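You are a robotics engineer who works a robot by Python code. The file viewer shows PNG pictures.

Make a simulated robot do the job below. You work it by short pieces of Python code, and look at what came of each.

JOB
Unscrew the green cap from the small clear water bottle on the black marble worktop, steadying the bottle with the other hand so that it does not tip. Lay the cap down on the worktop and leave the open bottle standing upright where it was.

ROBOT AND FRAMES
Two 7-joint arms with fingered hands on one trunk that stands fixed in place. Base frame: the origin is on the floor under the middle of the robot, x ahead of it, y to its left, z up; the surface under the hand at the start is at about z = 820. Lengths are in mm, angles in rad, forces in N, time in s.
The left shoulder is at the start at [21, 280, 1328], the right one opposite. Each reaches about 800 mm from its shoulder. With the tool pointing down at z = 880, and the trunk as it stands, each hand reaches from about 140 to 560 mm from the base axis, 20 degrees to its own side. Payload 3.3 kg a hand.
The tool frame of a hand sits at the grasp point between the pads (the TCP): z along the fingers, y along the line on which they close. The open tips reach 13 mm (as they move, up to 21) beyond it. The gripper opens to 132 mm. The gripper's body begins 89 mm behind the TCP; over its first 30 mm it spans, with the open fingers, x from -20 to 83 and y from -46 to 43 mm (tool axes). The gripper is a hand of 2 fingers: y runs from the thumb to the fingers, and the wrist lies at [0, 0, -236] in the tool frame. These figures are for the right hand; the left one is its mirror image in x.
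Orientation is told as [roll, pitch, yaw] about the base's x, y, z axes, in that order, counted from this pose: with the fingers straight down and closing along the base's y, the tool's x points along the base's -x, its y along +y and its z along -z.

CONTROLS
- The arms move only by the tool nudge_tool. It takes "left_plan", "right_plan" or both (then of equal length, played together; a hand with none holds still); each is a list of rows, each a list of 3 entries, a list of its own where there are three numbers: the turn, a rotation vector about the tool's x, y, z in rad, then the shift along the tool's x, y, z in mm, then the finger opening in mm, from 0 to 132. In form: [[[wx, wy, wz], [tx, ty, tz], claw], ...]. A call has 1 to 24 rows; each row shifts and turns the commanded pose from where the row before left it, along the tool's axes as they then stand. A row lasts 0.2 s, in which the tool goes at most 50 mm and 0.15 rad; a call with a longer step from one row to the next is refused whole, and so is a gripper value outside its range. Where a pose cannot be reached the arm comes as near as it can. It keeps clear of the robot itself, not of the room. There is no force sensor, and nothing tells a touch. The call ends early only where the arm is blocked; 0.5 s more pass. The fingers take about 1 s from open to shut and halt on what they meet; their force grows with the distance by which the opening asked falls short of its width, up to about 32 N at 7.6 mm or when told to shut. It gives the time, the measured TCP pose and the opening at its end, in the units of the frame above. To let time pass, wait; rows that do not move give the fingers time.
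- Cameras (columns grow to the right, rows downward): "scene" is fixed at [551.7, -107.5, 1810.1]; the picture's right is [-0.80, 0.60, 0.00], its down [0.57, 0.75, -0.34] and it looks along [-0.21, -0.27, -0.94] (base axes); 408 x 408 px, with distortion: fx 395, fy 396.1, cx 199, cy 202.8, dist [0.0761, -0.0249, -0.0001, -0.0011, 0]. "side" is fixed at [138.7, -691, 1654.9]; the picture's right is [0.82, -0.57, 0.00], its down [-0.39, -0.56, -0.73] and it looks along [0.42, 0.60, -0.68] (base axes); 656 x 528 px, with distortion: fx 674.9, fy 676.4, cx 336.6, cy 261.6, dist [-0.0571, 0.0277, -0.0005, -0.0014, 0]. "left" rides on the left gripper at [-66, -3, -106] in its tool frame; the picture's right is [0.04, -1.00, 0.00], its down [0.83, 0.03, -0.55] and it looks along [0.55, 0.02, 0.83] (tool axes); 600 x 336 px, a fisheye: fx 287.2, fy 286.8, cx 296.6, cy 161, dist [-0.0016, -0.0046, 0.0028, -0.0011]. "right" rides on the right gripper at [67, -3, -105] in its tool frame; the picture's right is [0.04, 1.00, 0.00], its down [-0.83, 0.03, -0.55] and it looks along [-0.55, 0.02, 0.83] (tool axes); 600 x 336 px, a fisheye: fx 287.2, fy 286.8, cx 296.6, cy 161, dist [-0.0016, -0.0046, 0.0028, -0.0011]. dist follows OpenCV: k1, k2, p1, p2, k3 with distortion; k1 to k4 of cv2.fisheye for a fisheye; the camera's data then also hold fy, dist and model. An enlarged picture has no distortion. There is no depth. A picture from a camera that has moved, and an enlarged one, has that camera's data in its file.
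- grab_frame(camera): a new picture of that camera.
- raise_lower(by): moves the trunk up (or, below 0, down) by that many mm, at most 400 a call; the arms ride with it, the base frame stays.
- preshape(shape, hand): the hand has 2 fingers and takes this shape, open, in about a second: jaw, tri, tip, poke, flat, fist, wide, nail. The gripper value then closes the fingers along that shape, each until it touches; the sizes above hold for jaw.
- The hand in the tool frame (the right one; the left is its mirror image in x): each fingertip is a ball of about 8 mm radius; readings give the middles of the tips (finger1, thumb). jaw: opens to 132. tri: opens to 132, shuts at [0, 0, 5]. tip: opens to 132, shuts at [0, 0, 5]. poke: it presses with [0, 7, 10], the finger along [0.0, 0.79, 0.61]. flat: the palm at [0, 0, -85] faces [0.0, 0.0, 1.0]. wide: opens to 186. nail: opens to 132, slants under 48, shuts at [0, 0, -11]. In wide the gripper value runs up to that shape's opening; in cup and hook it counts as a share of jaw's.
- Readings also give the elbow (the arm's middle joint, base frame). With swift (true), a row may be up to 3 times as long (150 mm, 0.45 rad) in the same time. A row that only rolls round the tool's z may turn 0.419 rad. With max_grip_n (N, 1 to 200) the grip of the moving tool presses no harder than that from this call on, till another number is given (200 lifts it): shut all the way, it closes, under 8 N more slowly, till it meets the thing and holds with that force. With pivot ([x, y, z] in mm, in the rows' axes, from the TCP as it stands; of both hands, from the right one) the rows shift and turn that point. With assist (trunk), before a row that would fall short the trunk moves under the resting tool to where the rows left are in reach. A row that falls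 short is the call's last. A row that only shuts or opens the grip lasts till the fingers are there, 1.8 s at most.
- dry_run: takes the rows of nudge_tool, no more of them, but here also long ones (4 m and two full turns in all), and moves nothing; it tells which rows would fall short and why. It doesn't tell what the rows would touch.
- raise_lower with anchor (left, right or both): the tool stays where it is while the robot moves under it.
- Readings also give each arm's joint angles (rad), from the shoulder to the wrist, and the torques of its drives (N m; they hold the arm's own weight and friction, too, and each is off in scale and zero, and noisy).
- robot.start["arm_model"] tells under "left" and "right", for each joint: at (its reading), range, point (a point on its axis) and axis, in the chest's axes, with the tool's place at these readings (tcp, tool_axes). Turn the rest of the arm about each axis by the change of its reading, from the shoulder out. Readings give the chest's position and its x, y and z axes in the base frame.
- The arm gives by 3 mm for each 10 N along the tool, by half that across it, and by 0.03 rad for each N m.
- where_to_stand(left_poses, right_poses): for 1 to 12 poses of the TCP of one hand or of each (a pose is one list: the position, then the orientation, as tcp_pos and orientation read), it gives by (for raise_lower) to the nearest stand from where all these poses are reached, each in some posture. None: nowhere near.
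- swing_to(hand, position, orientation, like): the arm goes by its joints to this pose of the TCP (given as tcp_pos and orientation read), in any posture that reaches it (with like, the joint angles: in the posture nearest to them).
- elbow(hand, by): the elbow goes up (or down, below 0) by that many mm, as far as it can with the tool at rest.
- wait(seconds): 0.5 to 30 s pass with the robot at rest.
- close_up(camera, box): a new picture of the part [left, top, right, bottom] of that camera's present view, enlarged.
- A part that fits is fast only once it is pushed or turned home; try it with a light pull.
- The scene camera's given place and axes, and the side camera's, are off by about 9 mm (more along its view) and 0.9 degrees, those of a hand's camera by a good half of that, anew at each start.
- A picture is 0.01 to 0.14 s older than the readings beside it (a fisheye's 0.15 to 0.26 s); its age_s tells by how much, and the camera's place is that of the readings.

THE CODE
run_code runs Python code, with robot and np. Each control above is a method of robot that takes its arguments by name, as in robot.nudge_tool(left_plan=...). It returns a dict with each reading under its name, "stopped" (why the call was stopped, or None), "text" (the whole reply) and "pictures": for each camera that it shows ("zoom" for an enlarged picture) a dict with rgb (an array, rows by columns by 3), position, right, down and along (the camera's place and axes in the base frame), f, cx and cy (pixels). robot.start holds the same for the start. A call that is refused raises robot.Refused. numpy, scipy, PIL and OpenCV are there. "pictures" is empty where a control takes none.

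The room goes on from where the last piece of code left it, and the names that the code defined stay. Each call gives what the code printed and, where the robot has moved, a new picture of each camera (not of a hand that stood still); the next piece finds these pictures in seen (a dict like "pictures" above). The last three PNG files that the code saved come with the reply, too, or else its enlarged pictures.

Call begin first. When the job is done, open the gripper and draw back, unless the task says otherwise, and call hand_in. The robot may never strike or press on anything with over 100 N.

Request:
begin()

```text
The code runs in /workdir/runs/start0.
clock: 0.0
left_tcp_pos: [282.4, -34.6, 1162.6]
left_orientation: [0.001, 0.001, 0.001]
left_gripper_width: 132.1
left_shape: jaw
left_fingertips: [[-0.5, 73.5, 5.1], [-0.3, -74.2, 5.0]]
left_joint angles: [2.107, -0.265, -1.559, 1.513, -1.461, 0.517, -1.332]
left_joint torques: [10.13, 4.43, 3.82, -2.54, 0.04, 0.09, 0.05]
left_elbow: [255.2, 176.4, 1469.1]
right_tcp_pos: [340.2, -424.2, 1204.7]
right_orientation: [0.001, 0.003, -0.001]
right_gripper_width: 131.7
right_shape: jaw
right_fingertips: [[0.6, 73.9, 5.0], [0.6, -74.1, 4.8]]
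right_joint angles: [-0.328, 2.449, 0.353, 1.857, -1.155, 0.733, 0.761]
right_joint torques: [8.46, 6.13, 4.18, -3.22, 0.03, -0.03, -0.08]
right_elbow: [121.4, -459.2, 1536.5]
trunk travel left (down, up): [-609.0, 152.0]
chest position: [6.1, -3.7, 1326.4]
chest axes: [[1.0, 0.0, -0.0073], [0.0, 1.0, 0.0022], [0.0073, -0.0022, 1.0]]
at 0 s; pictures: scene, right, left, side
```

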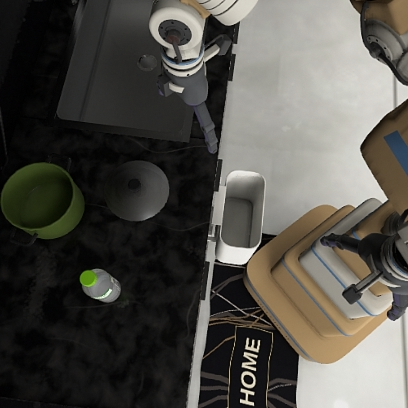

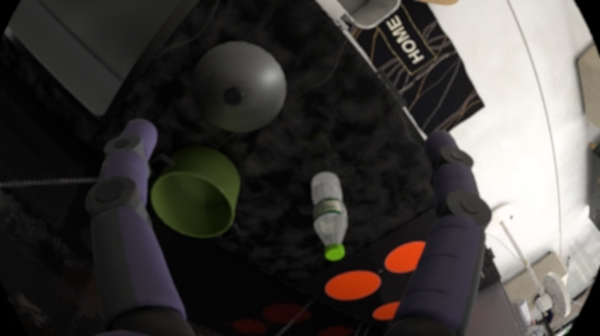

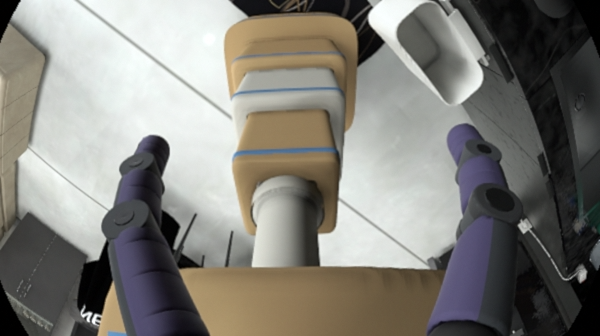

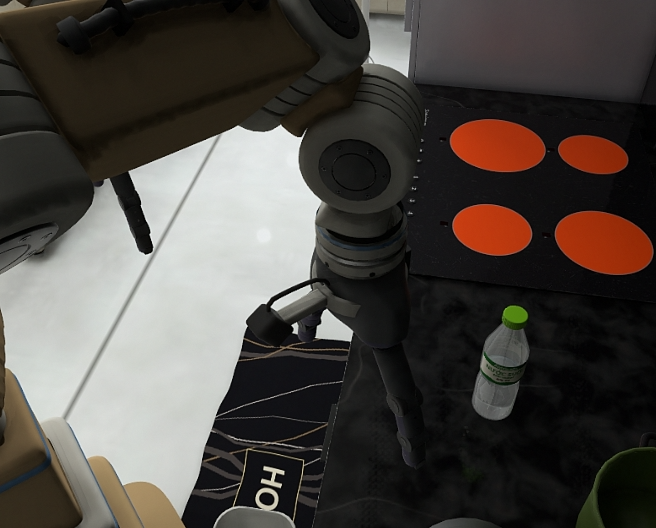

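```python
import json
s=robot.start
for k,v in s.items():
    if k not in('pictures',):
        print(k, v if k!='text' else '')
for c,p in s['pictures'].items():
    print(c,{k:(v if k!='rgb' else v.shape) for k,v in p.items()})
z1=robot.close_up(camera='side',box=[440,290,570,430])
z2=robot.close_up(camera='scene',box=[60,245,140,325])
z3=robot.close_up(camera='right',box=[270,160,390,280])
for z in (z1,z2,z3):
    p=z['pictures']['zoom']
    print({k:(v if k!='rgb' else v.shape) for k,v in p.items()})
```

```text
stopped None
text 
clock 0.0
left_tcp_pos [282.4, -34.6, 1162.6]
left_orientation [0.001, 0.001, 0.001]
left_gripper_width 132.1
left_shape jaw
left_fingertips [[-0.5, 73.5, 5.1], [-0.3, -74.2, 5.0]]
left_joint angles [2.107, -0.265, -1.559, 1.513, -1.461, 0.517, -1.332]
left_joint torques [10.13, 4.43, 3.82, -2.54, 0.04, 0.09, 0.05]
left_elbow [255.2, 176.4, 1469.1]
right_tcp_pos [340.2, -424.2, 1204.7]
right_orientation [0.001, 0.003, -0.001]
right_gripper_width 131.7
right_shape jaw
right_fingertips [[0.6, 73.9, 5.0], [0.6, -74.1, 4.8]]
right_joint angles [-0.328, 2.449, 0.353, 1.857, -1.155, 0.733, 0.761]
right_joint torques [8.46, 6.13, 4.18, -3.22, 0.03, -0.03, -0.08]
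right_elbow [121.4, -459.2, 1536.5]
trunk travel left (down, up) [-609.0, 152.0]
chest position [6.1, -3.7, 1326.4]
chest axes [[1.0, 0.0, -0.0073], [0.0, 1.0, 0.0022], [0.0073, -0.0022, 1.0]]
arm_model {'left': {'at': [2.10749, -0.26529, -1.55875, 1.5125, -1.46136, 0.51679, -1.33134], 'range': [[-1.15192, 2.96706], [-0.40143, 2.56563], [-2.56563, 2.56563], [0.03491, 2.51327], [-1.46608, 1.46608], [-2.00713, 2.00713], [-3.00197, 3.00197]], 'point': [[16.0, 217.0, 0.5], [16.0, 283.1, 0.3], [88.3, 260.3, 43.7], [250.5, 179.7, 141.4], [238.1, -19.9, 137.2], [272.7, -28.4, 76.0], [273.2, -28.6, 21.0]], 'axis': [[0.0, -1.0, 0.0022], [-0.5139, 0.0019, 0.8579], [-0.8278, 0.2612, -0.4965], [0.5111, -0.0134, -0.8594], [-0.8399, 0.2045, -0.5027], [0.2372, 0.9715, -0.0011], [-0.0094, 0.0034, 0.9999]], 'slides': [False, False, False, False, False, False, False], 'tcp': [274.9, -29.2, -160.3], 'tool_axes': [[-1.0, 0.0001, -0.0094], [0.0001, 1.0, -0.0034], [0.0094, -0.0034, -0.9999]]}, 'right': {'at': [-0.32725, 2.4487, 0.35308, 1.85773, -1.15576, 0.73251, 0.76166], 'range': [[-1.15192, 2.96706], [-0.40143, 2.56563], [-2.56563, 2.56563], [0.03491, 2.51327], [-1.46608, 1.46608], [-2.00713, 2.00713], [-3.00197, 3.00197]], 'point': [[15.9, -211.3, 1.4], [15.9, -277.4, 1.5], [37.4, -333.0, 65.4], [114.5, -455.4, 211.8], [297.4, -384.3, 172.8], [330.5, -418.8, 120.6], [331.1, -418.9, 65.6]], 'axis': [[0.0, -1.0, 0.0022], [-0.9479, 0.0007, 0.3186], [0.2451, -0.6371, 0.7307], [-0.1369, 0.7234, 0.6767], [0.5067, -0.5358, 0.6753], [0.7237, 0.6901, 0.0045], [0.0094, -0.0033, -1.0]], 'slides': [False, False, False, False, False, False, False], 'tcp': [332.8, -419.5, -115.7], 'tool_axes': [[-1.0, 0.0001, -0.0094], [0.0001, 1.0, -0.0033], [0.0094, -0.0033, -1.0]]}}
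scene {'position': array([ 551.7, -107.5, 1810.1]), 'right': array([-0.7965,  0.6047,  0.    ]), 'down': array([ 0.5685,  0.7488, -0.3408]), 'along': array([-0.2061, -0.2714, -0.9401]), 'f': 395.0, 'cx': 199.0, 'cy': 202.8, 'fy': 396.1, 'dist': array([ 0.0761, -0.0249, -0.0001, -0.0011,  0.    ]), 'model': 'radial', 'age_s': 0.078, 'rgb': (408, 408, 3)}
right {'position': array([ 273.3, -426.8, 1310.8]), 'right': array([-0.041 ,  0.9992,  0.0022]), 'down': array([0.8344, 0.0331, 0.5501]), 'along': array([ 0.5496,  0.0244, -0.8351]), 'f': 287.2, 'cx': 296.6, 'cy': 161.0, 'fy': 286.8, 'dist': array([-0.0016, -0.0046,  0.0028, -0.0011]), 'model': 'fisheye', 'age_s': 0.193, 'rgb': (336, 600, 3)}
left {'position': array([ 349.1,  -37.5, 1268.1]), 'right': array([-0.0422, -0.9991, -0.0027]), 'down': array([-0.8315,  0.0337,  0.5544]), 'along': array([-0.5538,  0.0257, -0.8322]), 'f': 287.2, 'cx': 296.6, 'cy': 161.0, 'fy': 286.8, 'dist': array([-0.0016, -0.0046,  0.0028, -0.0011]), 'model': 'fisheye', 'age_s': 0.246, 'rgb': (336, 600, 3)}
side {'position': array([ 138.7, -691. , 1654.9]), 'right': array([ 0.8203, -0.5719,  0.    ]), 'down': array([-0.391 , -0.5609, -0.7297]), 'along': array([ 0.4174,  0.5986, -0.6837]), 'f': 674.9, 'cx': 336.6, 'cy': 261.6, 'fy': 676.4, 'dist': array([-0.0571,  0.0277, -0.0005, -0.0014,  0.    ]), 'model': 'radial', 'age_s': 0.119, 'rgb': (528, 656, 3)}
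{'position': array([ 138.7, -691. , 1654.9]), 'right': array([ 0.8203, -0.5719,  0.    ]), 'down': array([-0.391 , -0.5609, -0.7297]), 'along': array([ 0.4174,  0.5986, -0.6837]), 'f': 2515.4, 'cx': -305.1, 'cy': -106.1, 'age_s': 0.119, 'rgb': (527, 656, 3)}
{'position': array([ 551.7, -107.5, 1810.1]), 'right': array([-0.7965,  0.6047,  0.    ]), 'down': array([ 0.5685,  0.7488, -0.3408]), 'along': array([-0.2061, -0.2714, -0.9401]), 'f': 2035.8, 'cx': 708.9, 'cy': -214.9, 'age_s': 0.078, 'rgb': (408, 408, 3)}
{'position': array([ 273.3, -426.8, 1310.8]), 'right': array([-0.041 ,  0.9992,  0.0022]), 'down': array([0.8344, 0.0331, 0.5501]), 'along': array([ 0.5496,  0.0244, -0.8351]), 'f': 1298.5, 'cx': 130.5, 'cy': 4.5, 'age_s': 0.193, 'rgb': (600, 600, 3)}
at 0 s; pictures: 002_zoom.png, 003_zoom.png, 004_zoom.png
```

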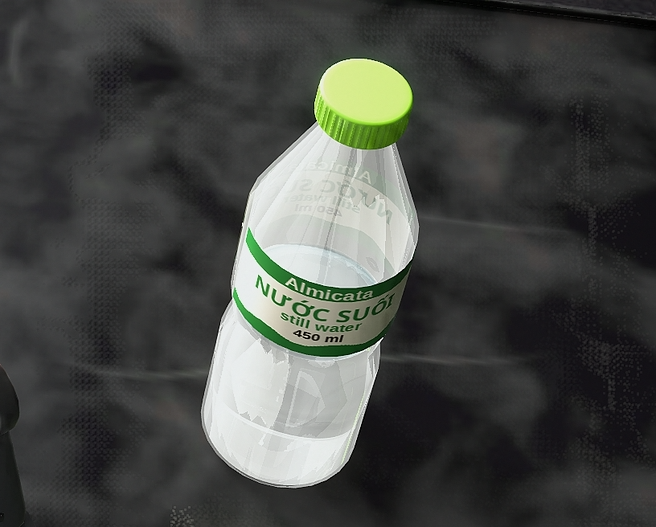

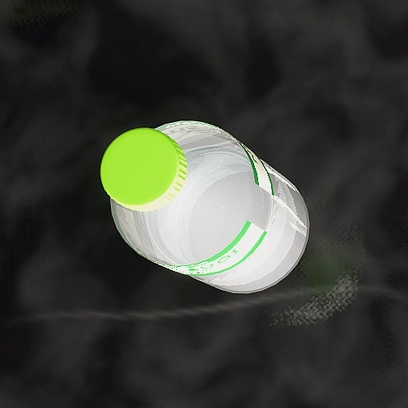

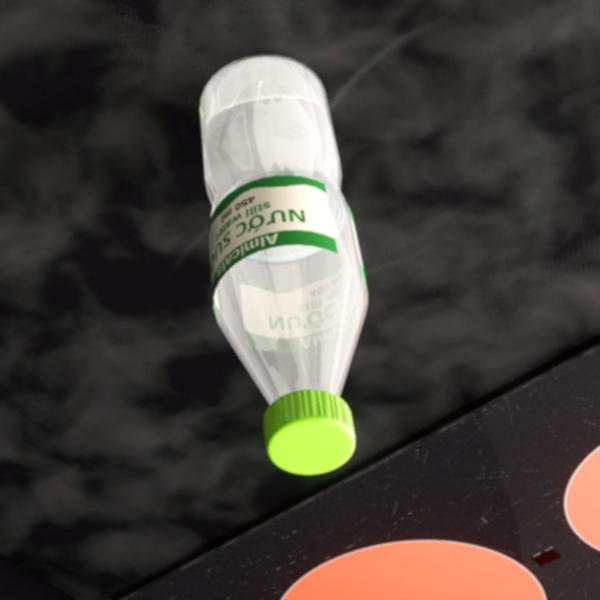

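```python
import cv2
from scipy.spatial.transform import Rotation as Rot
np.set_printoptions(precision=3,suppress=True,linewidth=160)
def ray(p,u,v):
    f=p['f'];fy=p.get('fy',f)
    if p.get('dist') is not None:
        K=np.array([[f,0,p['cx']],[0,fy,p['cy']],[0,0,1.]])
        pt=np.array([[[u,v]]],float)
        if p['model']=='fisheye': x,y=cv2.fisheye.undistortPoints(pt,K,np.array(p['dist'],float))[0,0]
        else: x,y=cv2.undistortPoints(pt,K,np.array(p['dist'],float))[0,0]
    else: x,y=(u-p['cx'])/f,(v-p['cy'])/fy
    d=np.array(p['along'])+x*np.array(p['right'])+y*np.array(p['down'])
    return np.array(p['position'],float),d/np.linalg.norm(d)
def proj(p,X):
    X=np.atleast_2d(X).astype(float)
    R=np.array([p['right'],p['down'],p['along']]);c=(X-p['position'])@R.T
    f=p['f'];fy=p.get('fy',f)
    K=np.array([[f,0,p['cx']],[0,fy,p['cy']],[0,0,1.]])
    if p.get('dist') is not None:
        if p['model']=='fisheye': return cv2.fisheye.projectPoints(c[:,None,:],np.zeros(3),np.zeros(3),K,np.array(p['dist'],float))[0][:,0]
        return cv2.projectPoints(c[:,None,:],np.zeros(3),np.zeros(3),K,np.array(p['dist'],float))[0][:,0]
    return np.c_[c[:,0]/c[:,2]*f+p['cx'],c[:,1]/c[:,2]*fy+p['cy']]
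def tri(rs):
    A=np.zeros((3,3));b=np.zeros(3)
    for o,d in rs:
        M=np.eye(3)-np.outer(d,d);A+=M;b+=M@o
    X=np.linalg.solve(A,b)
    return X,[np.linalg.norm(np.cross(X-o,d)) for o,d in rs]
def onz(p,u,v,z):
    o,d=ray(p,u,v);return o+d*(z-o[2])/d[2]
P1,P2,P3=[z['pictures']['zoom'] for z in (z1,z2,z3)]
rs=[ray(P1,365,88),ray(P2,140,165),ray(P3,311,446)]
X,e=tri(rs);print(X,e)
for a,b in((0,1),(0,2),(1,2)):print(tri([rs[a],rs[b]]))
for P,w in((P1,95),(P2,78),(P3,91)):
    print('cap dia',w*((X-P['position'])@P['along'])/P['f'])
rs=[ray(P1,277,432),ray(P2,253,238),ray(P3,265,105)]
print(tri(rs))
S=robot.start['pictures']
for name,uv in dict(potrim=(38,195),lid=(137,190),lidknob=(133,184),edge1=(220,160),edge2=(200,310),edge3=(188,400)).items():
    print(name,onz(S['scene'],*uv,820))
for uv in((411,275),(655,300),(420,83),(492,228),(345,400)):
    print(uv,onz(S['side'],*uv,820))
```

```text
[ 651.239 -346.331 1019.281] [np.float64(6.03745816006733), np.float64(3.4330639938833696), np.float64(3.578021719673185)]
(array([ 650.856, -345.731, 1024.359]), [np.float64(4.132967335257593), np.float64(4.1329673352576695)])
(array([ 665.297, -342.092, 1007.486]), [np.float64(3.6254643959366817), np.float64(3.6254643959370036)])
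(array([ 649.201, -346.463, 1015.874]), [np.float64(1.120145914168371), np.float64(1.120145914168387)])
cap dia 32.284482468858556
cap dia 30.182109653909702
cap dia 31.755473353469814
(array([ 652.198, -345.22 ,  820.794]), [np.float64(6.260772108774233), np.float64(5.613323421399896), np.float64(1.528235899915965)])
potrim [ 661.296 -668.857  820.   ]
lid [ 445.44  -523.337  820.   ]
lidknob [ 444.221 -544.27   820.   ]
edge1 [ 212.155 -458.357  820.   ]
edge2 [ 498.808 -172.982  820.   ]
edge3 [635.658 -36.984 820.   ]
(411, 275) [736.832 -63.964 820.   ]
(655, 300) [1044.375 -354.318  820.   ]
(420, 83) [1200.054  461.037  820.   ]
(492, 228) [946.763 -53.438 820.   ]
(345, 400) [ 486.785 -213.798  820.   ]
at 0 s; pictures: none, as the robot has not moved
```

```python
R0=np.diag([-1.,1,-1])
def o2R(o): return Rot.from_euler('xyz',o).as_matrix()@R0
def R2o(R): return Rot.from_matrix(R@R0.T).as_euler('xyz')
B=np.array([651.,-346,820])
def wts(**k):
    try:
        r=robot.where_to_stand(**k); return r['text'].replace('\n',' | ')
    except robot.Refused as e: return 'REF '+str(e)
for yaw in (-1.5,0,1.5,3.1):
    print('R top',yaw,wts(right_poses=[[651,-346,1012,0,0,yaw]]))
    print('L top',yaw,wts(left_poses=[[651,-346,1012,0,0,yaw]]))
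for yaw in (-1.2,-0.8,-0.4):
  for pit in (-1.57,-1.3,-1.0):
    print('L side',yaw,pit,wts(left_poses=[[651,-346,900,0,pit,yaw]]))
```

```text
R top -1.5 by: None
L top -1.5 by: None
R top 0 by: None
L top 0 by: None
R top 1.5 by: None
L top 1.5 by: None
R top 3.1 by: None
L top 3.1 by: None
L side -1.2 -1.57 by: None
L side -1.2 -1.3 by: None
L side -1.2 -1.0 by: None
L side -0.8 -1.57 by: None
L side -0.8 -1.3 by: None
L side -0.8 -1.0 by: None
L side -0.4 -1.57 by: None
L side -0.4 -1.3 by: None
L side -0.4 -1.0 by: None
at 0 s; pictures: scene, side
```

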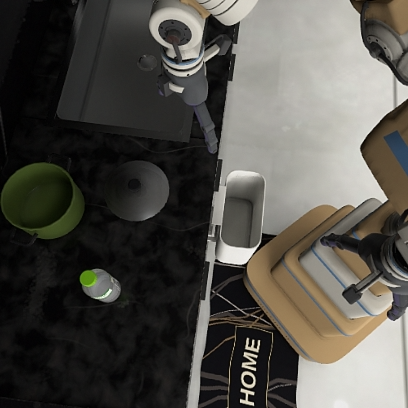

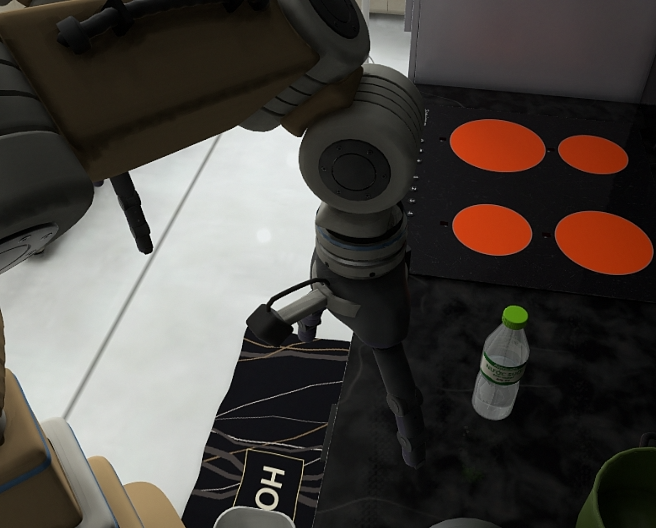

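```python
import time
from scipy.optimize import least_squares
AM=robot.start['arm_model']
def fk_chest(h,q,full=False):
    m=AM[h];R=np.eye(3);t=np.zeros(3);pts=[]
    for i in range(7):
        a=np.array(m['axis'][i]);a=a/np.linalg.norm(a);p=np.array(m['point'][i])
        pts.append(R@p+t)
        Ri=Rot.from_rotvec(a*(q[i]-m['at'][i])).as_matrix()
        t=R@(p-Ri@p)+t;R=R@Ri
    T=np.array(m['tool_axes']).T
    out=(R@np.array(m['tcp'])+t,R@T)
    return out+(np.array(pts),) if full else out
for h in('left','right'):
    print(h,fk_chest(h,np.zeros(7),True))
t0=time.time()
for yaw in (-0.5,0,0.3):
  for pit in (-1.57,-1.2,-0.9):
    R=o2R([0,pit,yaw])
    for fl in(0,1):
        Rr=R@Rot.from_rotvec([0,0,np.pi*fl]).as_matrix()
        print('R side',yaw,pit,'camup' if fl else 'camdown',wts(right_poses=[[651,-346,900,*R2o(Rr)]]))
print(time.time()-t0)
```

```text
left (array([  18.451,  281.223, -795.941]), array([[ 0.   ,  1.   ,  0.003],
       [ 1.   , -0.   , -0.002],
       [-0.002,  0.003, -1.   ]]), array([[  16.   ,  217.   ,    0.5  ],
       [  15.953,  283.1  ,    0.382],
       [  16.25 ,  282.916,  -86.971],
       [  45.217,  282.405, -290.714],
       [  17.524,  281.984, -488.816],
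       [  17.705,  281.792, -559.631],
       [  17.885,  281.671, -614.633]]))
right (array([  18.379, -279.25 , -794.911]), array([[ 0.   ,  1.   ,  0.003],
       [ 1.   , -0.   , -0.002],
       [-0.002,  0.003, -1.   ]]), array([[  15.9  , -211.3  ,    1.4  ],
       [  15.915, -277.4  ,    1.502],
       [  16.237, -277.697,  -85.885],
       [  45.106, -278.117, -289.664],
       [  17.453, -278.554, -487.814],
       [  17.658, -278.619, -558.6  ],
       [  17.828, -278.856, -613.603]]))
R side -0.5 -1.57 camdown by: -300.0
R side -0.5 -1.57 camup by: -300.0
R side -0.5 -1.2 camdown by: -200.0
R side -0.5 -1.2 camup by: -200.0
R side -0.5 -0.9 camdown by: -300.0
R side -0.5 -0.9 camup by: -300.0
R side 0 -1.57 camdown by: -200.0
R side 0 -1.57 camup by: -200.0
R side 0 -1.2 camdown by: -200.0
R side 0 -1.2 camup by: -200.0
R side 0 -0.9 camdown by: -200.0
R side 0 -0.9 camup by: -200.0
R side 0.3 -1.57 camdown by: -300.0
R side 0.3 -1.57 camup by: -300.0
R side 0.3 -1.2 camdown by: -200.0
R side 0.3 -1.2 camup by: -200.0
R side 0.3 -0.9 camdown by: -300.0
R side 0.3 -0.9 camup by: -300.0
2.5380606651306152
at 0 s; pictures: scene, side
```

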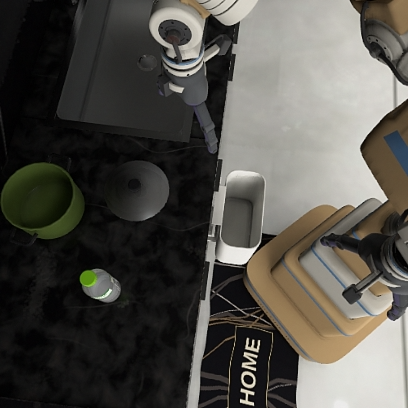

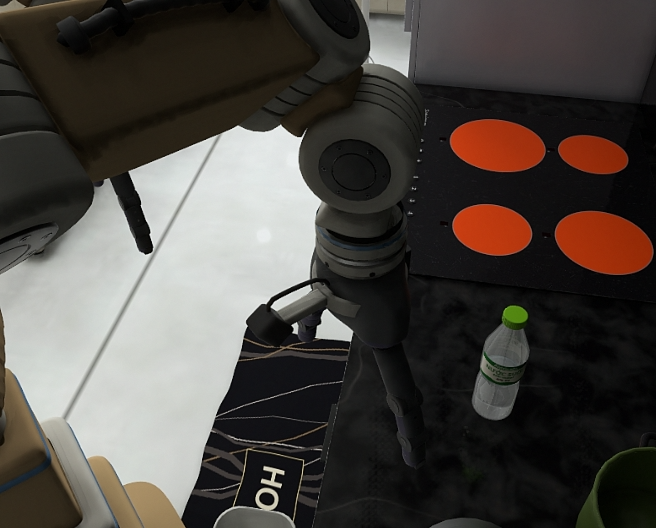

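```python
for xy in ((620,-320),(590,-290),(560,-270),(530,-240),(500,-250),(470,-270)):
    yaw=np.arctan2(xy[1]-280,xy[0]-21)
    print(xy,'Lside',wts(left_poses=[[*xy,900,0,-1.57,yaw]]),'Lside cap',wts(left_poses=[[*xy,1010,0,-1.57,yaw]]),'Rtop',wts(right_poses=[[*xy,1015,0,0,0]]),wts(right_poses=[[*xy,1015,0,0,3.1]]),'Ltop',wts(left_poses=[[*xy,1015,0,0,0]]),
     'both',wts(left_poses=[[*xy,900,0,-1.57,yaw]],right_poses=[[*xy,1015,0,0,3.1]]))
print(wts(left_poses=[[651,-346,1000,0,-1.57,-0.8]]))
for x in (800,850,900,950,1000):
  print(x,[wts(left_poses=[[x,280,z,0,-1.57,0]]) for z in (700,900,1100,1300)])
```

```text
(620, -320) Lside by: None Lside cap by: None Rtop by: None by: None Ltop by: None both by: None
(590, -290) Lside by: None Lside cap by: None Rtop by: None by: None Ltop by: None both by: None
(560, -270) Lside by: None Lside cap by: None Rtop by: None by: None Ltop by: None both by: None
(530, -240) Lside by: -500.0 Lside cap by: -300.0 Rtop by: -100.0 by: -100.0 Ltop by: None both by: None
(500, -250) Lside by: -500.0 Lside cap by: -300.0 Rtop by: -100.0 by: -100.0 Ltop by: None both by: None
(470, -270) Lside by: -500.0 Lside cap by: -400.0 Rtop by: -100.0 by: -100.0 Ltop by: None both by: None
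by: None
800 ['by: -600.0', 'by: -500.0', 'by: -300.0', 'by: None']
850 ['by: -600.0', 'by: None', 'by: None', 'by: None']
900 ['by: None', 'by: None', 'by: None', 'by: None']
950 ['by: None', 'by: None', 'by: None', 'by: None']
1000 ['by: None', 'by: None', 'by: None', 'by: None']
at 0 s; pictures: scene, side
```

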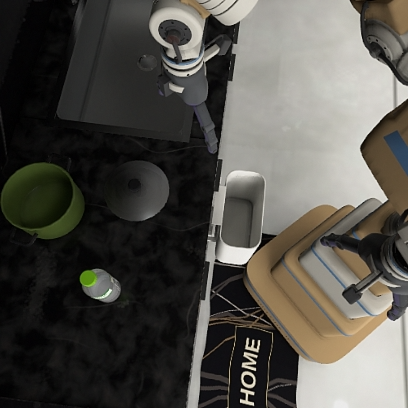

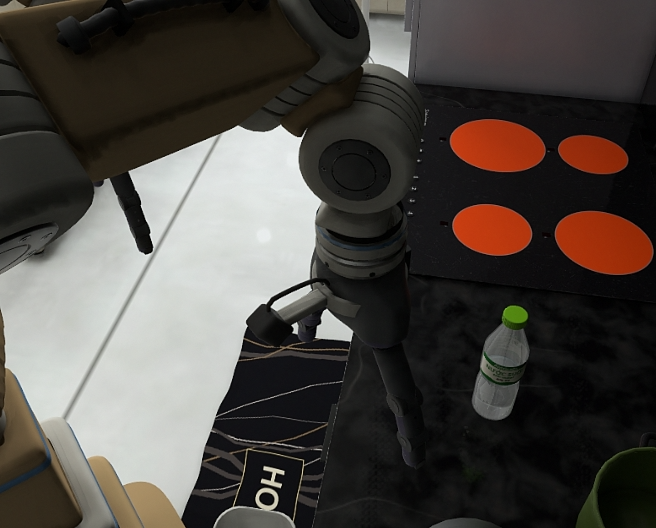

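```python
st=dict(robot.start)
def upd(r):
    global st
    for k,v in r.items():
        if k not in('pictures','text'): st[k]=v
    if r.get('stopped'): print('STOPPED',r['stopped'])
    return r
def show(h=None):
    for hh in ([h] if h else ['left','right']):
        print(hh,st[hh+'_tcp_pos'],st[hh+'_orientation'],'w',st[hh+'_gripper_width'],'q',st[hh+'_joint angles'],'elb',st[hh+'_elbow'],'tq',st[hh+'_joint torques'],'tips',st[hh+'_fingertips'])
    print('chest',st['chest position'],st['chest axes'],'t',st['clock'])
r=upd(robot.raise_lower(by=-100));show()
r=upd(robot.raise_lower(by=-100));show()
print(r['text'])
```

```text
left [281.3, -35.1, 1063.2] [0.001, 0.001, 0.001] w 132.1 q [2.121, -0.265, -1.559, 1.525, -1.456, 0.517, -1.318] elb [258.2, 175.7, 1366.4] tq [9.36, 4.03, 3.54, -3.09, 0.18, 0.0, -0.02] tips [[-0.5, 73.5, 5.1], [-0.3, -74.2, 5.0]]
right [339.9, -423.5, 1106.0] [0.001, 0.003, -0.001] w 131.7 q [-0.284, 2.482, 0.284, 1.883, -1.077, 0.747, 0.791] elb [118.3, -450.2, 1449.9] tq [8.17, 5.5, 3.85, -3.34, 0.11, -0.14, -0.07] tips [[0.6, 73.9, 5.0], [0.6, -74.1, 4.8]]
chest [7.1, -2.1, 1229.7] [[0.9998, 0.0, -0.0202], [0.0, 1.0, 0.002], [0.0202, -0.002, 0.9998]] t 1.8
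left [281.4, -34.5, 996.2] [-0.001, 0.013, 0.001] w 132.1 q [2.131, -0.264, -1.552, 1.525, -1.461, 0.522, -1.316] elb [265.1, 179.8, 1301.4] tq [9.5, 4.13, 3.74, -2.81, 0.19, -0.03, 0.02] tips [[-0.5, 73.5, 5.1], [-0.3, -74.2, 5.0]]
right [340.0, -424.3, 1040.7] [0.001, 0.001, -0.001] w 131.7 q [-0.248, 2.477, 0.281, 1.895, -1.086, 0.749, 0.789] elb [117.4, -453.5, 1380.6] tq [7.96, 5.72, 3.73, -3.12, 0.12, -0.14, -0.01] tips [[0.6, 73.9, 5.0], [0.6, -74.1, 4.8]]
chest [10.8, -3.5, 1162.9] [[0.9993, 0.0001, -0.0384], [0.0, 1.0, 0.002], [0.0384, -0.002, 0.9993]] t 3.1
clock: 3.1
left_tcp_pos: [281.4, -34.5, 996.2]
left_orientation: [-0.001, 0.013, 0.001]
left_gripper_width: 132.1
left_shape: jaw
left_fingertips: [[-0.5, 73.5, 5.1], [-0.3, -74.2, 5.0]]
left_joint angles: [2.131, -0.264, -1.552, 1.525, -1.461, 0.522, -1.316]
left_joint torques: [9.5, 4.13, 3.74, -2.81, 0.19, -0.03, 0.02]
left_elbow: [265.1, 179.8, 1301.4]
left hand out of reach, approached as far as the arm can: row 1 (row 1: the arm would meet the robot's body; short by 35.0 mm and 0.0 rad)
right_tcp_pos: [340.0, -424.3, 1040.7]
right_orientation: [0.001, 0.001, -0.001]
right_gripper_width: 131.7
right_shape: jaw
right_fingertips: [[0.6, 73.9, 5.0], [0.6, -74.1, 4.8]]
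right_joint angles: [-0.248, 2.477, 0.281, 1.895, -1.086, 0.749, 0.789]
right_joint torques: [7.96, 5.72, 3.73, -3.12, 0.12, -0.14, -0.01]
right_elbow: [117.4, -453.5, 1380.6]
trunk travel left (down, up): [-443.0, 318.0]
chest position: [10.8, -3.5, 1162.9]
chest axes: [[0.9993, 0.0001, -0.0384], [0.0, 1.0, 0.002], [0.0384, -0.002, 0.9993]]
at 3 s; pictures: scene, right, left, side
```

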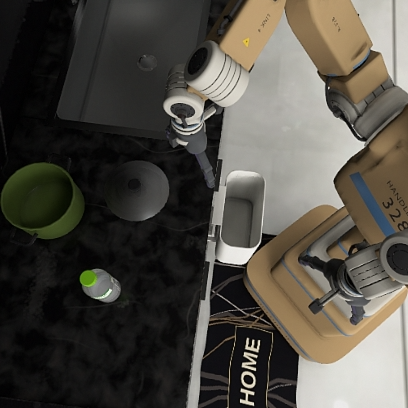

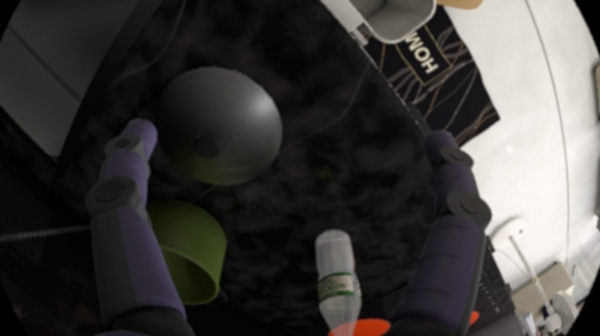

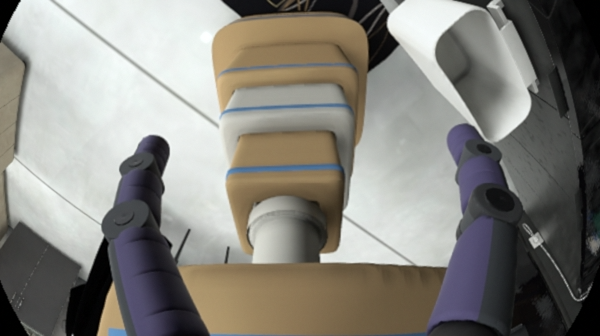

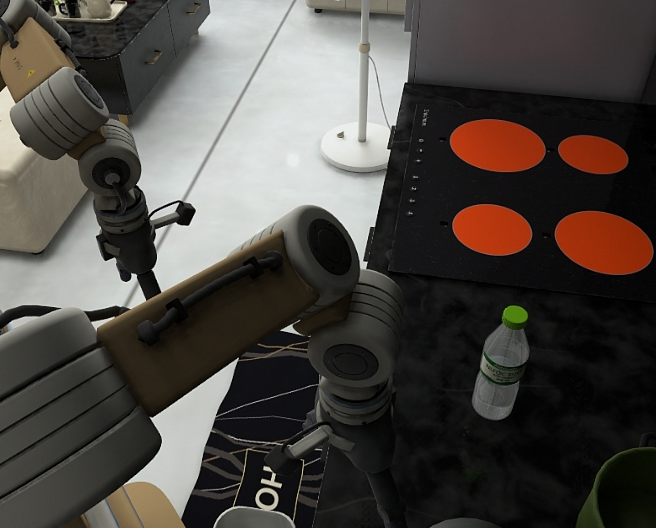

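```python
def chest_now(): return np.array(st['chest position']),np.array(st['chest axes']).T
def chest_at(d):
    p=np.interp(d,[-150,0,100,166,300,500],[0,.0073,.0202,.0384,.07,.13]);x=np.interp(d,[-150,0,100,166,300,500],[6,6,7,11,18,35])
    return np.array([x,-3,1326.4-d]),Rot.from_euler('y',p).as_matrix()
_ax={h:[np.array(a)/np.linalg.norm(a) for a in AM[h]['axis']] for h in AM}
_pt={h:np.array(AM[h]['point']) for h in AM}
def _rod(a,t):
    K=np.array([[0,-a[2],a[1]],[a[2],0,-a[0]],[-a[1],a[0],0]]);return np.eye(3)+np.sin(t)*K+(1-np.cos(t))*K@K
def fk(h,q,ch=None):
    cp,cR=ch or chest_now();m=AM[h];R=cR.copy();t=cp.copy();pts=[];axs=[]
    for i in range(7):
        a=_ax[h][i];p=_pt[h][i];pts.append(R@p+t);axs.append(R@a)
        Ri=_rod(a,q[i]-m['at'][i]);t=R@(p-Ri@p)+t;R=R@Ri
    return R@np.array(m['tcp'])+t,R@np.array(m['tool_axes']).T,np.array(pts),np.array(axs)
def ik1(h,P,R,q0,ch=None,mg=0.08,it=60):
    rg=np.array(AM[h]['range']);lo=rg[:,0]+mg;hi=rg[:,1]-mg;q=np.clip(q0,lo,hi)
    for k in range(it):
        p,Rq,pts,axs=fk(h,q,ch)
        e=np.r_[(P-p)/300,Rot.from_matrix(R@Rq.T).as_rotvec()]
        if np.linalg.norm(e)<1e-3: break
        J=np.r_[np.cross(axs,p-pts).T/300,axs.T]
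        for rep in range(3):
            dq=J.T@np.linalg.solve(J@J.T+1e-3*np.eye(6),e)
            blk=((q<=lo+1e-6)&(dq<0))|((q>=hi-1e-6)&(dq>0))
            if not blk.any():break
            J=J.copy();J[:,blk]=0
        dq*=min(1,0.5/np.abs(dq).max());q=np.clip(q+dq,lo,hi)
    return q,np.linalg.norm(e),pts
rng=np.random.default_rng(0)
def iks(h,P,R,ch=None,n=14,mg=0.08):
    rg=np.array(AM[h]['range']);out=[]
    for k in range(n):
        q,e,pts=ik1(h,np.array(P,float),R,rng.uniform(rg[:,0],rg[:,1]),ch,mg,40)
        if e<2e-3: out.append((min((q-rg[:,0]).min(),(rg[:,1]-q).min()),q,pts))
    out.sort(key=lambda a:-a[0]);return out
print(fk('left',st['left_joint angles'])[0],fk('right',st['right_joint angles'])[0])
t0=time.time()
for d in (166,280,400):
  ch=chest_at(d)
  for xy in((480,-250),(510,-220)):
    s=iks('right',[*xy,1015],o2R([0,0,3.1]),ch);s2=iks('right',[*xy,1015],o2R([0,0,0]),ch)
    print(d,xy,'Rtop',len(s),len(s2),s2[0][1] if s2 else None)
    for yaw in(-1.1,-0.85,-0.6):
      for pit in(-1.57,-1.25):
        s=iks('left',[*xy,920],o2R([0,pit,yaw]),ch,n=8)
        if s:print('   L',yaw,pit,len(s),s[0][1],s[0][2][3],s[0][2][5])
print(time.time()-t0)
```

```text
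[278.924 -32.041 998.31 ] [ 336.248 -423.349 1044.464]
166 (480, -250) Rtop 5 5 [ 2.213  0.211 -2.25   1.128 -1.371  0.756  0.787]
   L -1.1 -1.57 2 [ 0.81  -0.247 -1.218  0.906  0.031  0.109  2.212] [226.836 182.569 970.063] [372.783 -39.403 920.178]
   L -1.1 -1.25 3 [ 1.154 -0.19  -1.515  1.074 -0.142 -0.251  2.737] [ 280.084  197.166 1039.118] [378.26  -50.138 994.502]
   L -0.85 -1.57 3 [ 0.852 -0.306 -1.598  0.929  0.497 -0.217  2.434] [222.602 164.865 975.648] [324.024 -72.473 920.174]
   L -0.85 -1.25 5 [ 0.79  -0.321 -1.155  1.147  0.036 -0.595  2.159] [218.948 163.086 972.95 ] [331.973 -81.489 994.49 ]
166 (510, -220) Rtop 2 1 [ 2.125 -0.043 -2.465  0.744 -1.375  1.005  0.641]
   L -1.1 -1.57 5 [ 0.94  -0.169 -1.42   0.865  0.155  0.169  2.477] [251.594 203.012 989.287] [402.759  -9.388 920.19 ]
   L -1.1 -1.25 4 [ 1.565 -0.256 -2.311  1.038  0.262 -0.187 -2.742] [ 302.4    186.187 1129.932] [408.274 -20.137 994.511]
   L -0.85 -1.57 5 [ 0.936 -0.221 -1.654  0.946  0.487 -0.205  2.565] [243.291 188.308 985.874] [354.005 -42.455 920.186]
   L -0.85 -1.25 6 [ 0.958 -0.194 -1.292  1.16  -0.04  -0.542  2.459] [255.234 196.787 997.216] [361.967 -51.51  994.521]
code7:28: RuntimeWarning: divide by zero encountered in scalar divide
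  dq*=min(1,0.5/np.abs(dq).max());q=np.clip(q+dq,lo,hi)
280 (480, -250) Rtop 0 0 None
   L -1.1 -1.57 3 [ 1.693 -0.265 -2.296  1.232  0.55  -0.457 -2.825] [ 309.009  183.348 1043.746] [372.79  -39.381 920.192]
   L -1.1 -1.25 6 [ 1.729 -0.176 -1.843  1.295 -0.146 -0.298 -2.85 ] [ 314.235  202.201 1065.267] [378.259 -50.126 994.514]
   L -0.85 -1.57 4 [ 0.905 -0.262 -1.28   1.33   0.287 -0.507  2.185] [242.963 178.115 869.453] [323.996 -72.465 920.172]
   L -0.85 -1.25 3 [ 1.115 -0.295 -1.132  1.345 -0.265 -0.857  2.572] [274.41  170.567 922.13 ] [331.959 -81.519 994.485]
280 (510, -220) Rtop 0 0 None
   L -1.1 -1.57 1 [ 0.754 -0.321 -0.566  1.22  -0.488 -0.288  1.872] [224.454 173.244 852.109] [402.781  -9.402 920.174]
   L -1.1 -1.25 5 [ 1.742 -0.101 -1.885  1.277 -0.099 -0.205 -2.859] [ 319.14   223.896 1068.249] [408.275 -20.137 994.506]
   L -0.85 -1.57 2 [ 1.041 -0.139 -1.368  1.345  0.257 -0.488  2.407] [272.23  211.874 891.884] [353.972 -42.441 920.173]
   L -0.85 -1.25 6 [ 1.038 -0.256 -0.965  1.355 -0.327 -0.823  2.424] [270.327 183.479 904.681] [361.87  -51.344 994.461]
   L -0.6 -1.57 3 [ 0.961 -0.321 -1.436  1.244  0.634 -0.673  2.148] [244.526 161.114 882.457] [315.006 -86.38  920.129]
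   L -0.6 -1.25 2 [ 1.682 -0.321 -1.685  1.282 -0.531 -0.883 -2.572] [ 300.142  161.441 1055.768] [324.963 -93.18  994.537]
400 (480, -250) Rtop 0 0 None
   L -1.1 -1.57 2 [ 1.951 -0.141 -1.97   1.428  0.224 -0.45  -2.764] [318.846 213.635 994.193] [372.683 -39.354 920.216]
   L -1.1 -1.25 5 [ 1.502 -0.294 -0.861  1.222 -0.827 -0.569  2.875] [314.18  175.062 898.551] [378.225 -50.092 994.484]
   L -0.85 -1.57 3 [ 1.864 -0.21  -1.776  1.485 -0.009 -0.824 -2.825] [317.2   192.378 974.103] [323.974 -72.429 920.212]
   L -0.85 -1.25 2 [ 1.712 -0.301 -1.173  1.295 -0.766 -0.742 -2.922] [312.066 168.99  948.402] [331.92  -81.427 994.481]
400 (510, -220) Rtop 0 0 None
   L -1.1 -1.57 4 [ 2.113 -0.162 -2.274  1.394  0.424 -0.418 -2.522] [ 306.638  212.201 1030.858] [402.805  -9.394 920.189]
   L -1.1 -1.25 5 [ 2.232 -0.151 -2.068  1.313 -0.053 -0.067 -2.381] [ 289.847  212.125 1065.699] [408.267 -20.132 994.513]
   L -0.85 -1.57 5 [ 2.142 -0.22  -2.112  1.5    0.071 -0.756 -2.414] [ 297.222  193.138 1039.643] [354.041 -42.459 920.189]
   L -0.85 -1.25 3 [ 2.29  -0.24  -1.959  1.377 -0.371 -0.326 -2.174] [ 273.477  185.916 1077.911] [361.998 -51.517 994.518]
   L -0.6 -1.57 7 [ 1.85  -0.262 -1.708  1.445 -0.219 -1.072 -2.716] [312.565 177.626 971.153] [314.962 -86.562 920.18 ]
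14.928757429122925
at 3 s; pictures: none, as the robot has not moved
```

```python
def pose(h): return np.array(st[h+'_tcp_pos'],float),o2R(st[h+'_orientation'])
def mkrow(P0,Ra,P1,Rb,claw):
    return [Rot.from_matrix(Ra.T@Rb).as_rotvec().tolist(),(Ra.T@(P1-P0)).tolist(),float(claw)]
def rows_between(P0,Ra,P1,Rb,claw,step=30,astep=0.12):
    P0=np.array(P0,float);P1=np.array(P1,float)
    w=Rot.from_matrix(Ra.T@Rb).as_rotvec()
    n=max(1,int(np.ceil(max(np.linalg.norm(P1-P0)/step,np.linalg.norm(w)/astep))))
    rows=[]
    for i in range(n):
        Ri=Ra@Rot.from_rotvec(w*i/n).as_matrix()
        rows.append([(w/n).tolist(),(Ri.T@(P1-P0)/n).tolist(),float(claw)])
    return rows
def dry(h,*targets,claw=132):
    P,R=pose(h);rows=[]
    for P1,R1 in targets:
        rows.append(mkrow(P,R,np.array(P1,float),R1,claw));P,R=np.array(P1,float),R1
    try: return robot.dry_run(**{h+'_plan':rows})['text'].replace('\n',' | ')
    except robot.Refused as e: return 'REF '+str(e)
for xy in((480,-250),(500,-220)):
  for yaw in(-1.1,-0.85):
    for pit in(-1.57,-1.25):
        print(xy,yaw,pit,dry('left',([*xy,920],o2R([0,pit,yaw]))))
        print('      ',wts(left_poses=[[*xy,920,0,pit,yaw]]))
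```

```text
(480, -250) -1.1 -1.57 left hand would fall short: row 1 (row 1: the arm would meet the robot's body; short by 5.0 mm and 0.035 rad; another posture of the arm reaches the last pose; with assist the robot looks for a place from which the rows are in reach) | left fingertips at the last pose, as now bent (base frame): [[548.0, -219.0, 920.0], [415.0, -287.0, 919.0]]
       by: -300.0
(480, -250) -1.1 -1.25 left hand would fall short: row 1 (row 1: the arm would meet the robot's body; short by 303.0 mm and 1.623 rad; another posture of the arm reaches the last pose; with assist the robot looks for a place from which the rows are in reach) | left fingertips at the last pose, as now bent (base frame): [[548.0, -219.0, 918.0], [415.0, -286.0, 918.0]]
       by: -200.0
(480, -250) -0.85 -1.57 left hand would fall short: row 1 (row 1: the arm would meet the robot's body; short by 303.0 mm and 1.745 rad; the last pose is in reach with the trunk moved by -100.0 mm; with assist the robot looks for a place from which the rows are in reach) | left fingertips at the last pose, as now bent (base frame): [[539.0, -203.0, 920.0], [427.0, -301.0, 919.0]]
       by: -300.0
(480, -250) -0.85 -1.25 left hand would fall short: row 1 (row 1: the arm would meet the robot's body; short by 303.0 mm and 1.501 rad; the last pose is in reach with the trunk moved by -50.0 mm; with assist the robot looks for a place from which the rows are in reach) | left fingertips at the last pose, as now bent (base frame): [[539.0, -203.0, 918.0], [427.0, -301.0, 918.0]]
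       by: -200.0
(500, -220) -1.1 -1.57 every row is in reach | left fingertips at the last pose, as now bent (base frame): [[568.0, -189.0, 920.0], [435.0, -257.0, 919.0]]
       by: -200.0
(500, -220) -1.1 -1.25 every row is in reach | left fingertips at the last pose, as now bent (base frame): [[568.0, -189.0, 918.0], [435.0, -256.0, 918.0]]
       by: -200.0
(500, -220) -0.85 -1.57 left hand would fall short: row 1 (row 1: the arm would meet the robot's body; short by 54.0 mm and 0.314 rad; the last pose is in reach with the trunk moved by -50.0 mm; with assist the robot looks for a place from which the rows are in reach) | left fingertips at the last pose, as now bent (base frame): [[559.0, -173.0, 920.0], [447.0, -271.0, 919.0]]
       by: -200.0
(500, -220) -0.85 -1.25 left hand would fall short: row 1 (row 1: the arm would meet the robot's body; short by 297.0 mm and 1.501 rad; another posture of the arm reaches the last pose; with assist the robot looks for a place from which the rows are in reach) | left fingertips at the last pose, as now bent (base frame): [[559.0, -173.0, 918.0], [447.0, -271.0, 918.0]]
       by: -200.0
at 3 s; pictures: scene, side
```

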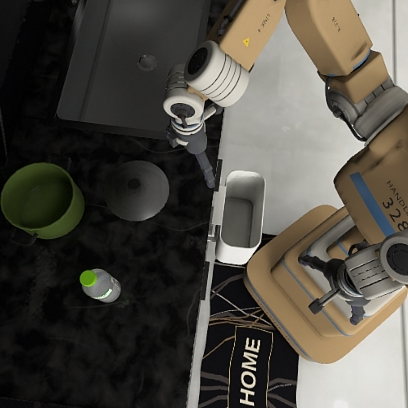

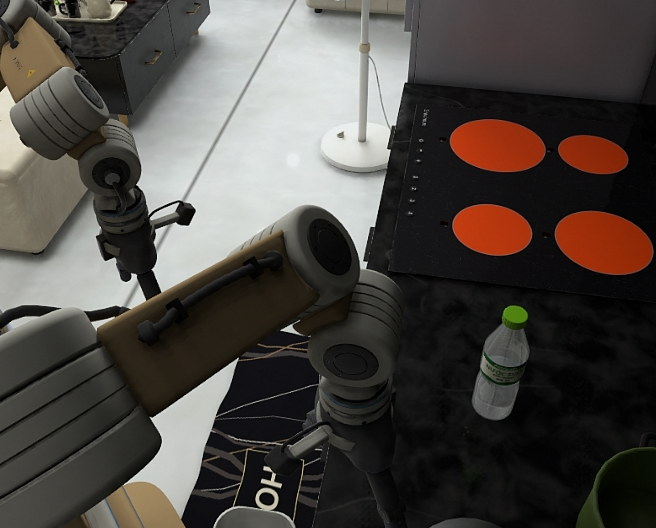

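```python
from PIL import Image, ImageDraw
def Rside(yaw,pit,h='right'):
    R=o2R([0,pit,yaw])
    return R@Rot.from_rotvec([0,0,np.pi]).as_matrix() if h=='right' else R
ch=chest_now()
for P,yaw in(([651,-346,915],0),([651,-346,915],0.3),([505,-240,915],0),([505,-240,915],0.3),([505,-240,915],0.6),([400,-280,950],0.3)):
  for pit in(-1.57,-1.25):
    s=iks('right',P,Rside(yaw,pit),ch,n=8)
    print(P,yaw,pit,wts(right_poses=[[*P,*R2o(Rside(yaw,pit))]]))
    for a in s[:2]:print('     ',round(a[0],2),a[1],a[2][3])
# edge
g=robot.grab_frame(camera='scene')['pictures']['scene']
ze=robot.close_up(camera='scene',box=[120,220,260,360])['pictures']['zoom']
# profile overlay
def overlay(p,prof,C,name):
    im=Image.fromarray(p['rgb']).convert('RGB');d=ImageDraw.Draw(im)
    for z,rr in prof:
        a=np.linspace(0,2*np.pi,60);pts=proj(p,np.c_[C[0]+rr*np.cos(a),C[1]+rr*np.sin(a),np.full(60,z)])
        d.line([tuple(x) for x in pts],fill=(255,0,0),width=1)
    im.save(name)
prof=[(820,29),(860,29),(900,29),(940,29),(980,20),(1002,15.8),(1016,15.8)]
overlay(P3,prof,(649.2,-346.5),'o3.png')
o,d=ray(P1,365,88);C1=o+d*(1016-o[2])/d[2];print(C1)
overlay(P1,prof,C1,'o1.png')
Image.fromarray(ze['rgb']).save('edge.png')
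```

```text
[651, -346, 915] 0 -1.57 by: -100.0
      0.83 [ 0.451  0.502 -0.542  1.387  0.316 -0.188  2.173] [ 154.907 -408.421  933.129]
      0.35 [ 0.821  0.732 -1.365  1.335  0.695 -0.379  2.653] [ 197.048 -455.167 1001.185]
[651, -346, 915] 0 -1.25 by: 0.0
      0.59 [ 0.584  0.631 -0.549  1.545 -0.06  -0.639  2.417] [ 174.615 -440.944  967.898]
      0.32 [ 0.762  0.783 -0.91   1.545  0.024 -0.636  2.677] [ 187.423 -470.554 1008.806]
[651, -346, 915] 0.3 -1.57 by: -100.0
      0.71 [ 0.504  0.625 -0.46   1.244 -0.064  0.147  2.295] [ 159.49  -441.238  957.55 ]
      0.69 [ 0.511  0.635 -0.485  1.244 -0.045  0.148  2.313] [ 159.905 -443.105  959.29 ]
[651, -346, 915] 0.3 -1.25 by: -100.0
      0.27 [ 1.629 -0.135  2.139  1.295  0.887 -1.077 -1.424] [ 318.896 -265.46  1154.778]
      0.16 [ 0.914 -0.239  1.268  1.303 -0.86  -1.108  0.925] [ 255.045 -238.17   985.178]
[505, -240, 915] 0 -1.57 by: 0.0
      0.08 [ 1.58   0.318 -2.485  1.97  -0.893 -1.915 -1.384] [ 308.123 -355.703 1133.583]
      0.08 [ 1.549  0.344 -2.426  1.962 -0.985 -1.927 -1.349] [ 305.514 -361.87  1126.101]
[505, -240, 915] 0 -1.25 by: 0.0
      0.34 [ 0.005  0.017 -0.273  2.174  0.4   -0.864  1.356] [  45.261 -278.351  871.197]
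[505, -240, 915] 0.3 -1.57 by: 0.0
      0.57 [ 0.598  0.924 -1.473  1.938  0.901 -0.31   2.319] [ 134.778 -496.45   997.421]
      0.55 [ 0.181  0.798 -0.833  1.966  0.531 -0.229  2.175] [  77.275 -474.853  950.025]
[505, -240, 915] 0.3 -1.25 by: 0.0
      0.37 [ 0.07   0.521 -0.172  2.145 -0.345 -0.712  2.271] [  63.426 -421.768  909.373]
      0.13 [ 1.549  0.927 -2.431  2.129  0.805 -0.773  2.804] [ 214.729 -502.862 1131.129]
[505, -240, 915] 0.6 -1.57 by: 0.0
      0.62 [ 0.056  0.267  0.271  1.775 -0.848 -0.002  1.958] [  59.706 -365.26   884.963]
      0.31 [ 0.149  0.058  0.54   1.729 -1.16  -0.126  1.829] [  83.821 -312.454  877.951]
[505, -240, 915] 0.6 -1.25 by: 0.0
      0.33 [ 0.481  1.093 -0.805  1.996 -0.147 -0.23   2.668] [ 110.094 -530.148 1034.558]
      0.11 [ 0.272  0.156  0.475  1.905 -1.358 -0.51   2.215] [ 118.359 -339.068  891.455]
[400, -280, 950] 0.3 -1.57 by: 0.0
      0.14 [ 0.754  1.179 -2.035  2.34   1.326 -0.185  2.109] [ 105.728 -540.556 1053.856]
      0.08 [ 0.852  1.157 -2.166  2.339  1.386 -0.189  2.111] [ 116.825 -538.236 1056.99 ]
[400, -280, 950] 0.3 -1.25 by: 100.0
[ 661.691 -343.092 1016.   ]
at 3 s; pictures: scene, side, o3.png, o1.png, edge.png
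```

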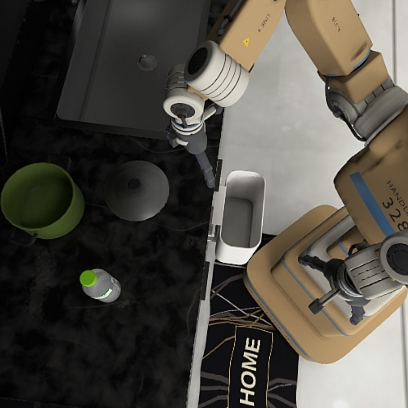

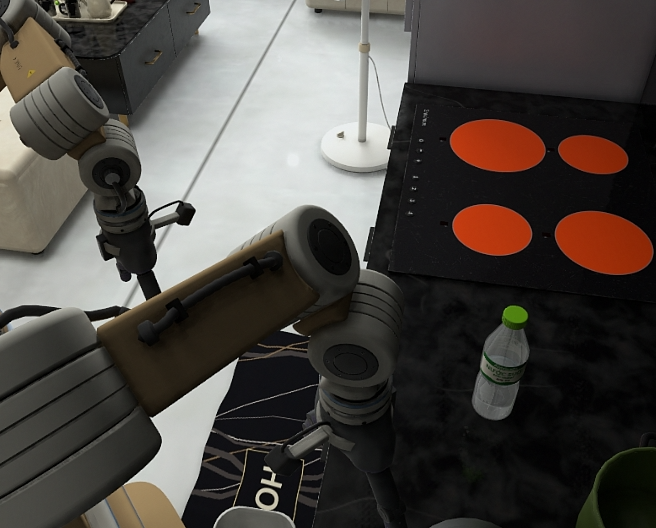

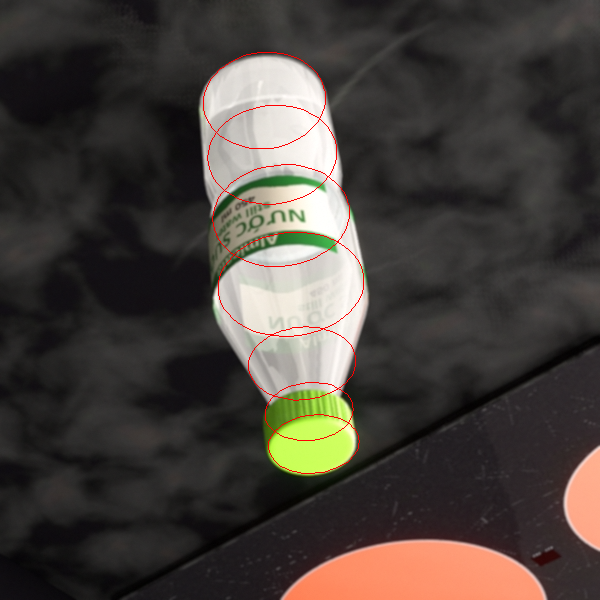

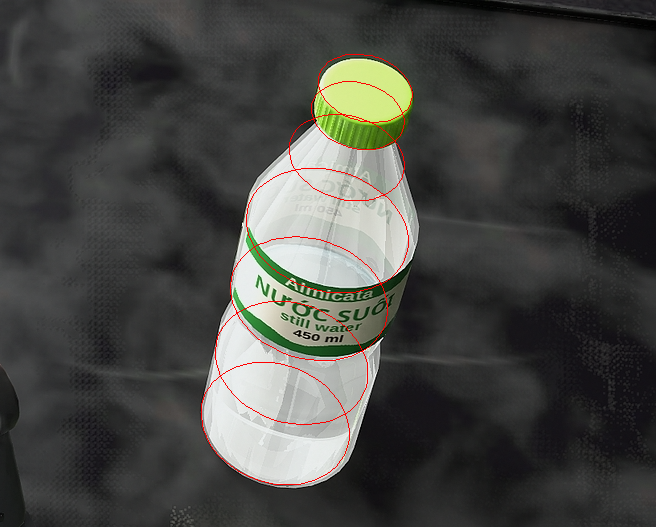

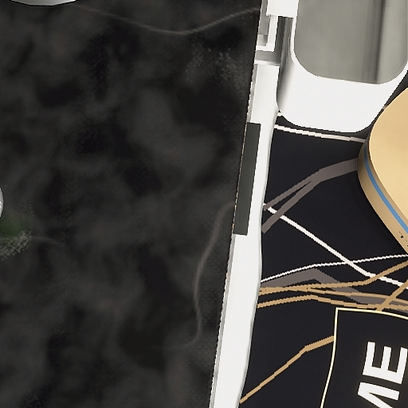

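```python
for uv in((262,0),(252,100),(232,250),(212,405)):
    X=onz(ze,*uv,820);print(X,X[1]-X[0])
P,R=pose('right')
Pa=np.array([400,-370,1060.]);Ra=R@Rot.from_rotvec([0,0,1.5]).as_matrix()
Pb=np.array([470,-360,1060.]);Rb=Rside(0.1,-0.9)
print(Rot.from_matrix(Ra.T@Rb).as_rotvec())
print(dry('right',(Pa,Ra),(Pb,Rb)))
s=iks('right',Pb,Rb,n=12)
q0=np.array(st['right_joint angles'])
for a in s:
    path=[fk('right',q0+(a[1]-q0)*t) for t in np.linspace(0,1,11)]
    print(round(a[0],2),a[1],a[2][3],'maxx',max(p[0][0] for p in path),'minz',min(p[0][2] for p in path))
```

```text
[ 339.106 -339.574  820.   ] -678.6807099830153
[ 402.01  -272.582  820.   ] -674.5920491982538
[ 492.913 -181.833  820.   ] -674.7458364505931
[578.544 -95.602 820.   ] -674.1451305618169
[-0.691  0.71   1.426]
right hand would fall short: row 2 (row 2: joint 5, 7 at its end (1 is at the shoulder); short by 35.0 mm and 0.873 rad; another posture of the arm reaches the last pose; with assist the robot looks for a place from which the rows are in reach) | right fingertips at the last pose, as now bent (base frame): [[480.0, -432.0, 1058.0], [465.0, -285.0, 1057.0]]
0.22 [ 2.371  1.25  -1.994  2.288 -1.098 -0.338 -2.26 ] [ 118.679 -549.142 1235.568] maxx 469.8201995183 minz 969.0068886371653
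0.22 [-0.253  2.13   0.379  2.298 -0.679 -0.31  -2.221] [  98.495 -522.196 1312.443] maxx 469.97930720570776 minz 1020.8466735927976
0.15 [ 2.688  1.165 -2.42   2.293 -0.913 -0.324 -2.244] [ 107.577 -541.091 1270.05 ] maxx 469.99620426113313 minz 959.9483039825589
0.08 [ 1.67   1.248 -1.123  2.278 -1.386 -0.366 -2.282] [ 142.371 -548.997 1183.013] maxx 469.9989309495316 minz 988.6207967724306
0.08 [ 2.732  1.143 -2.486  2.294 -0.877 -0.322 -2.239] [ 105.67  -538.798 1276.827] maxx 469.86114511326446 minz 958.9004606988698
0.08 [-0.161  2.486 -0.025  2.303 -0.205 -0.295 -2.172] [  99.43  -458.994 1383.768] maxx 469.99744372489124 minz 1024.8915783037924
at 3 s; pictures: scene, side
```

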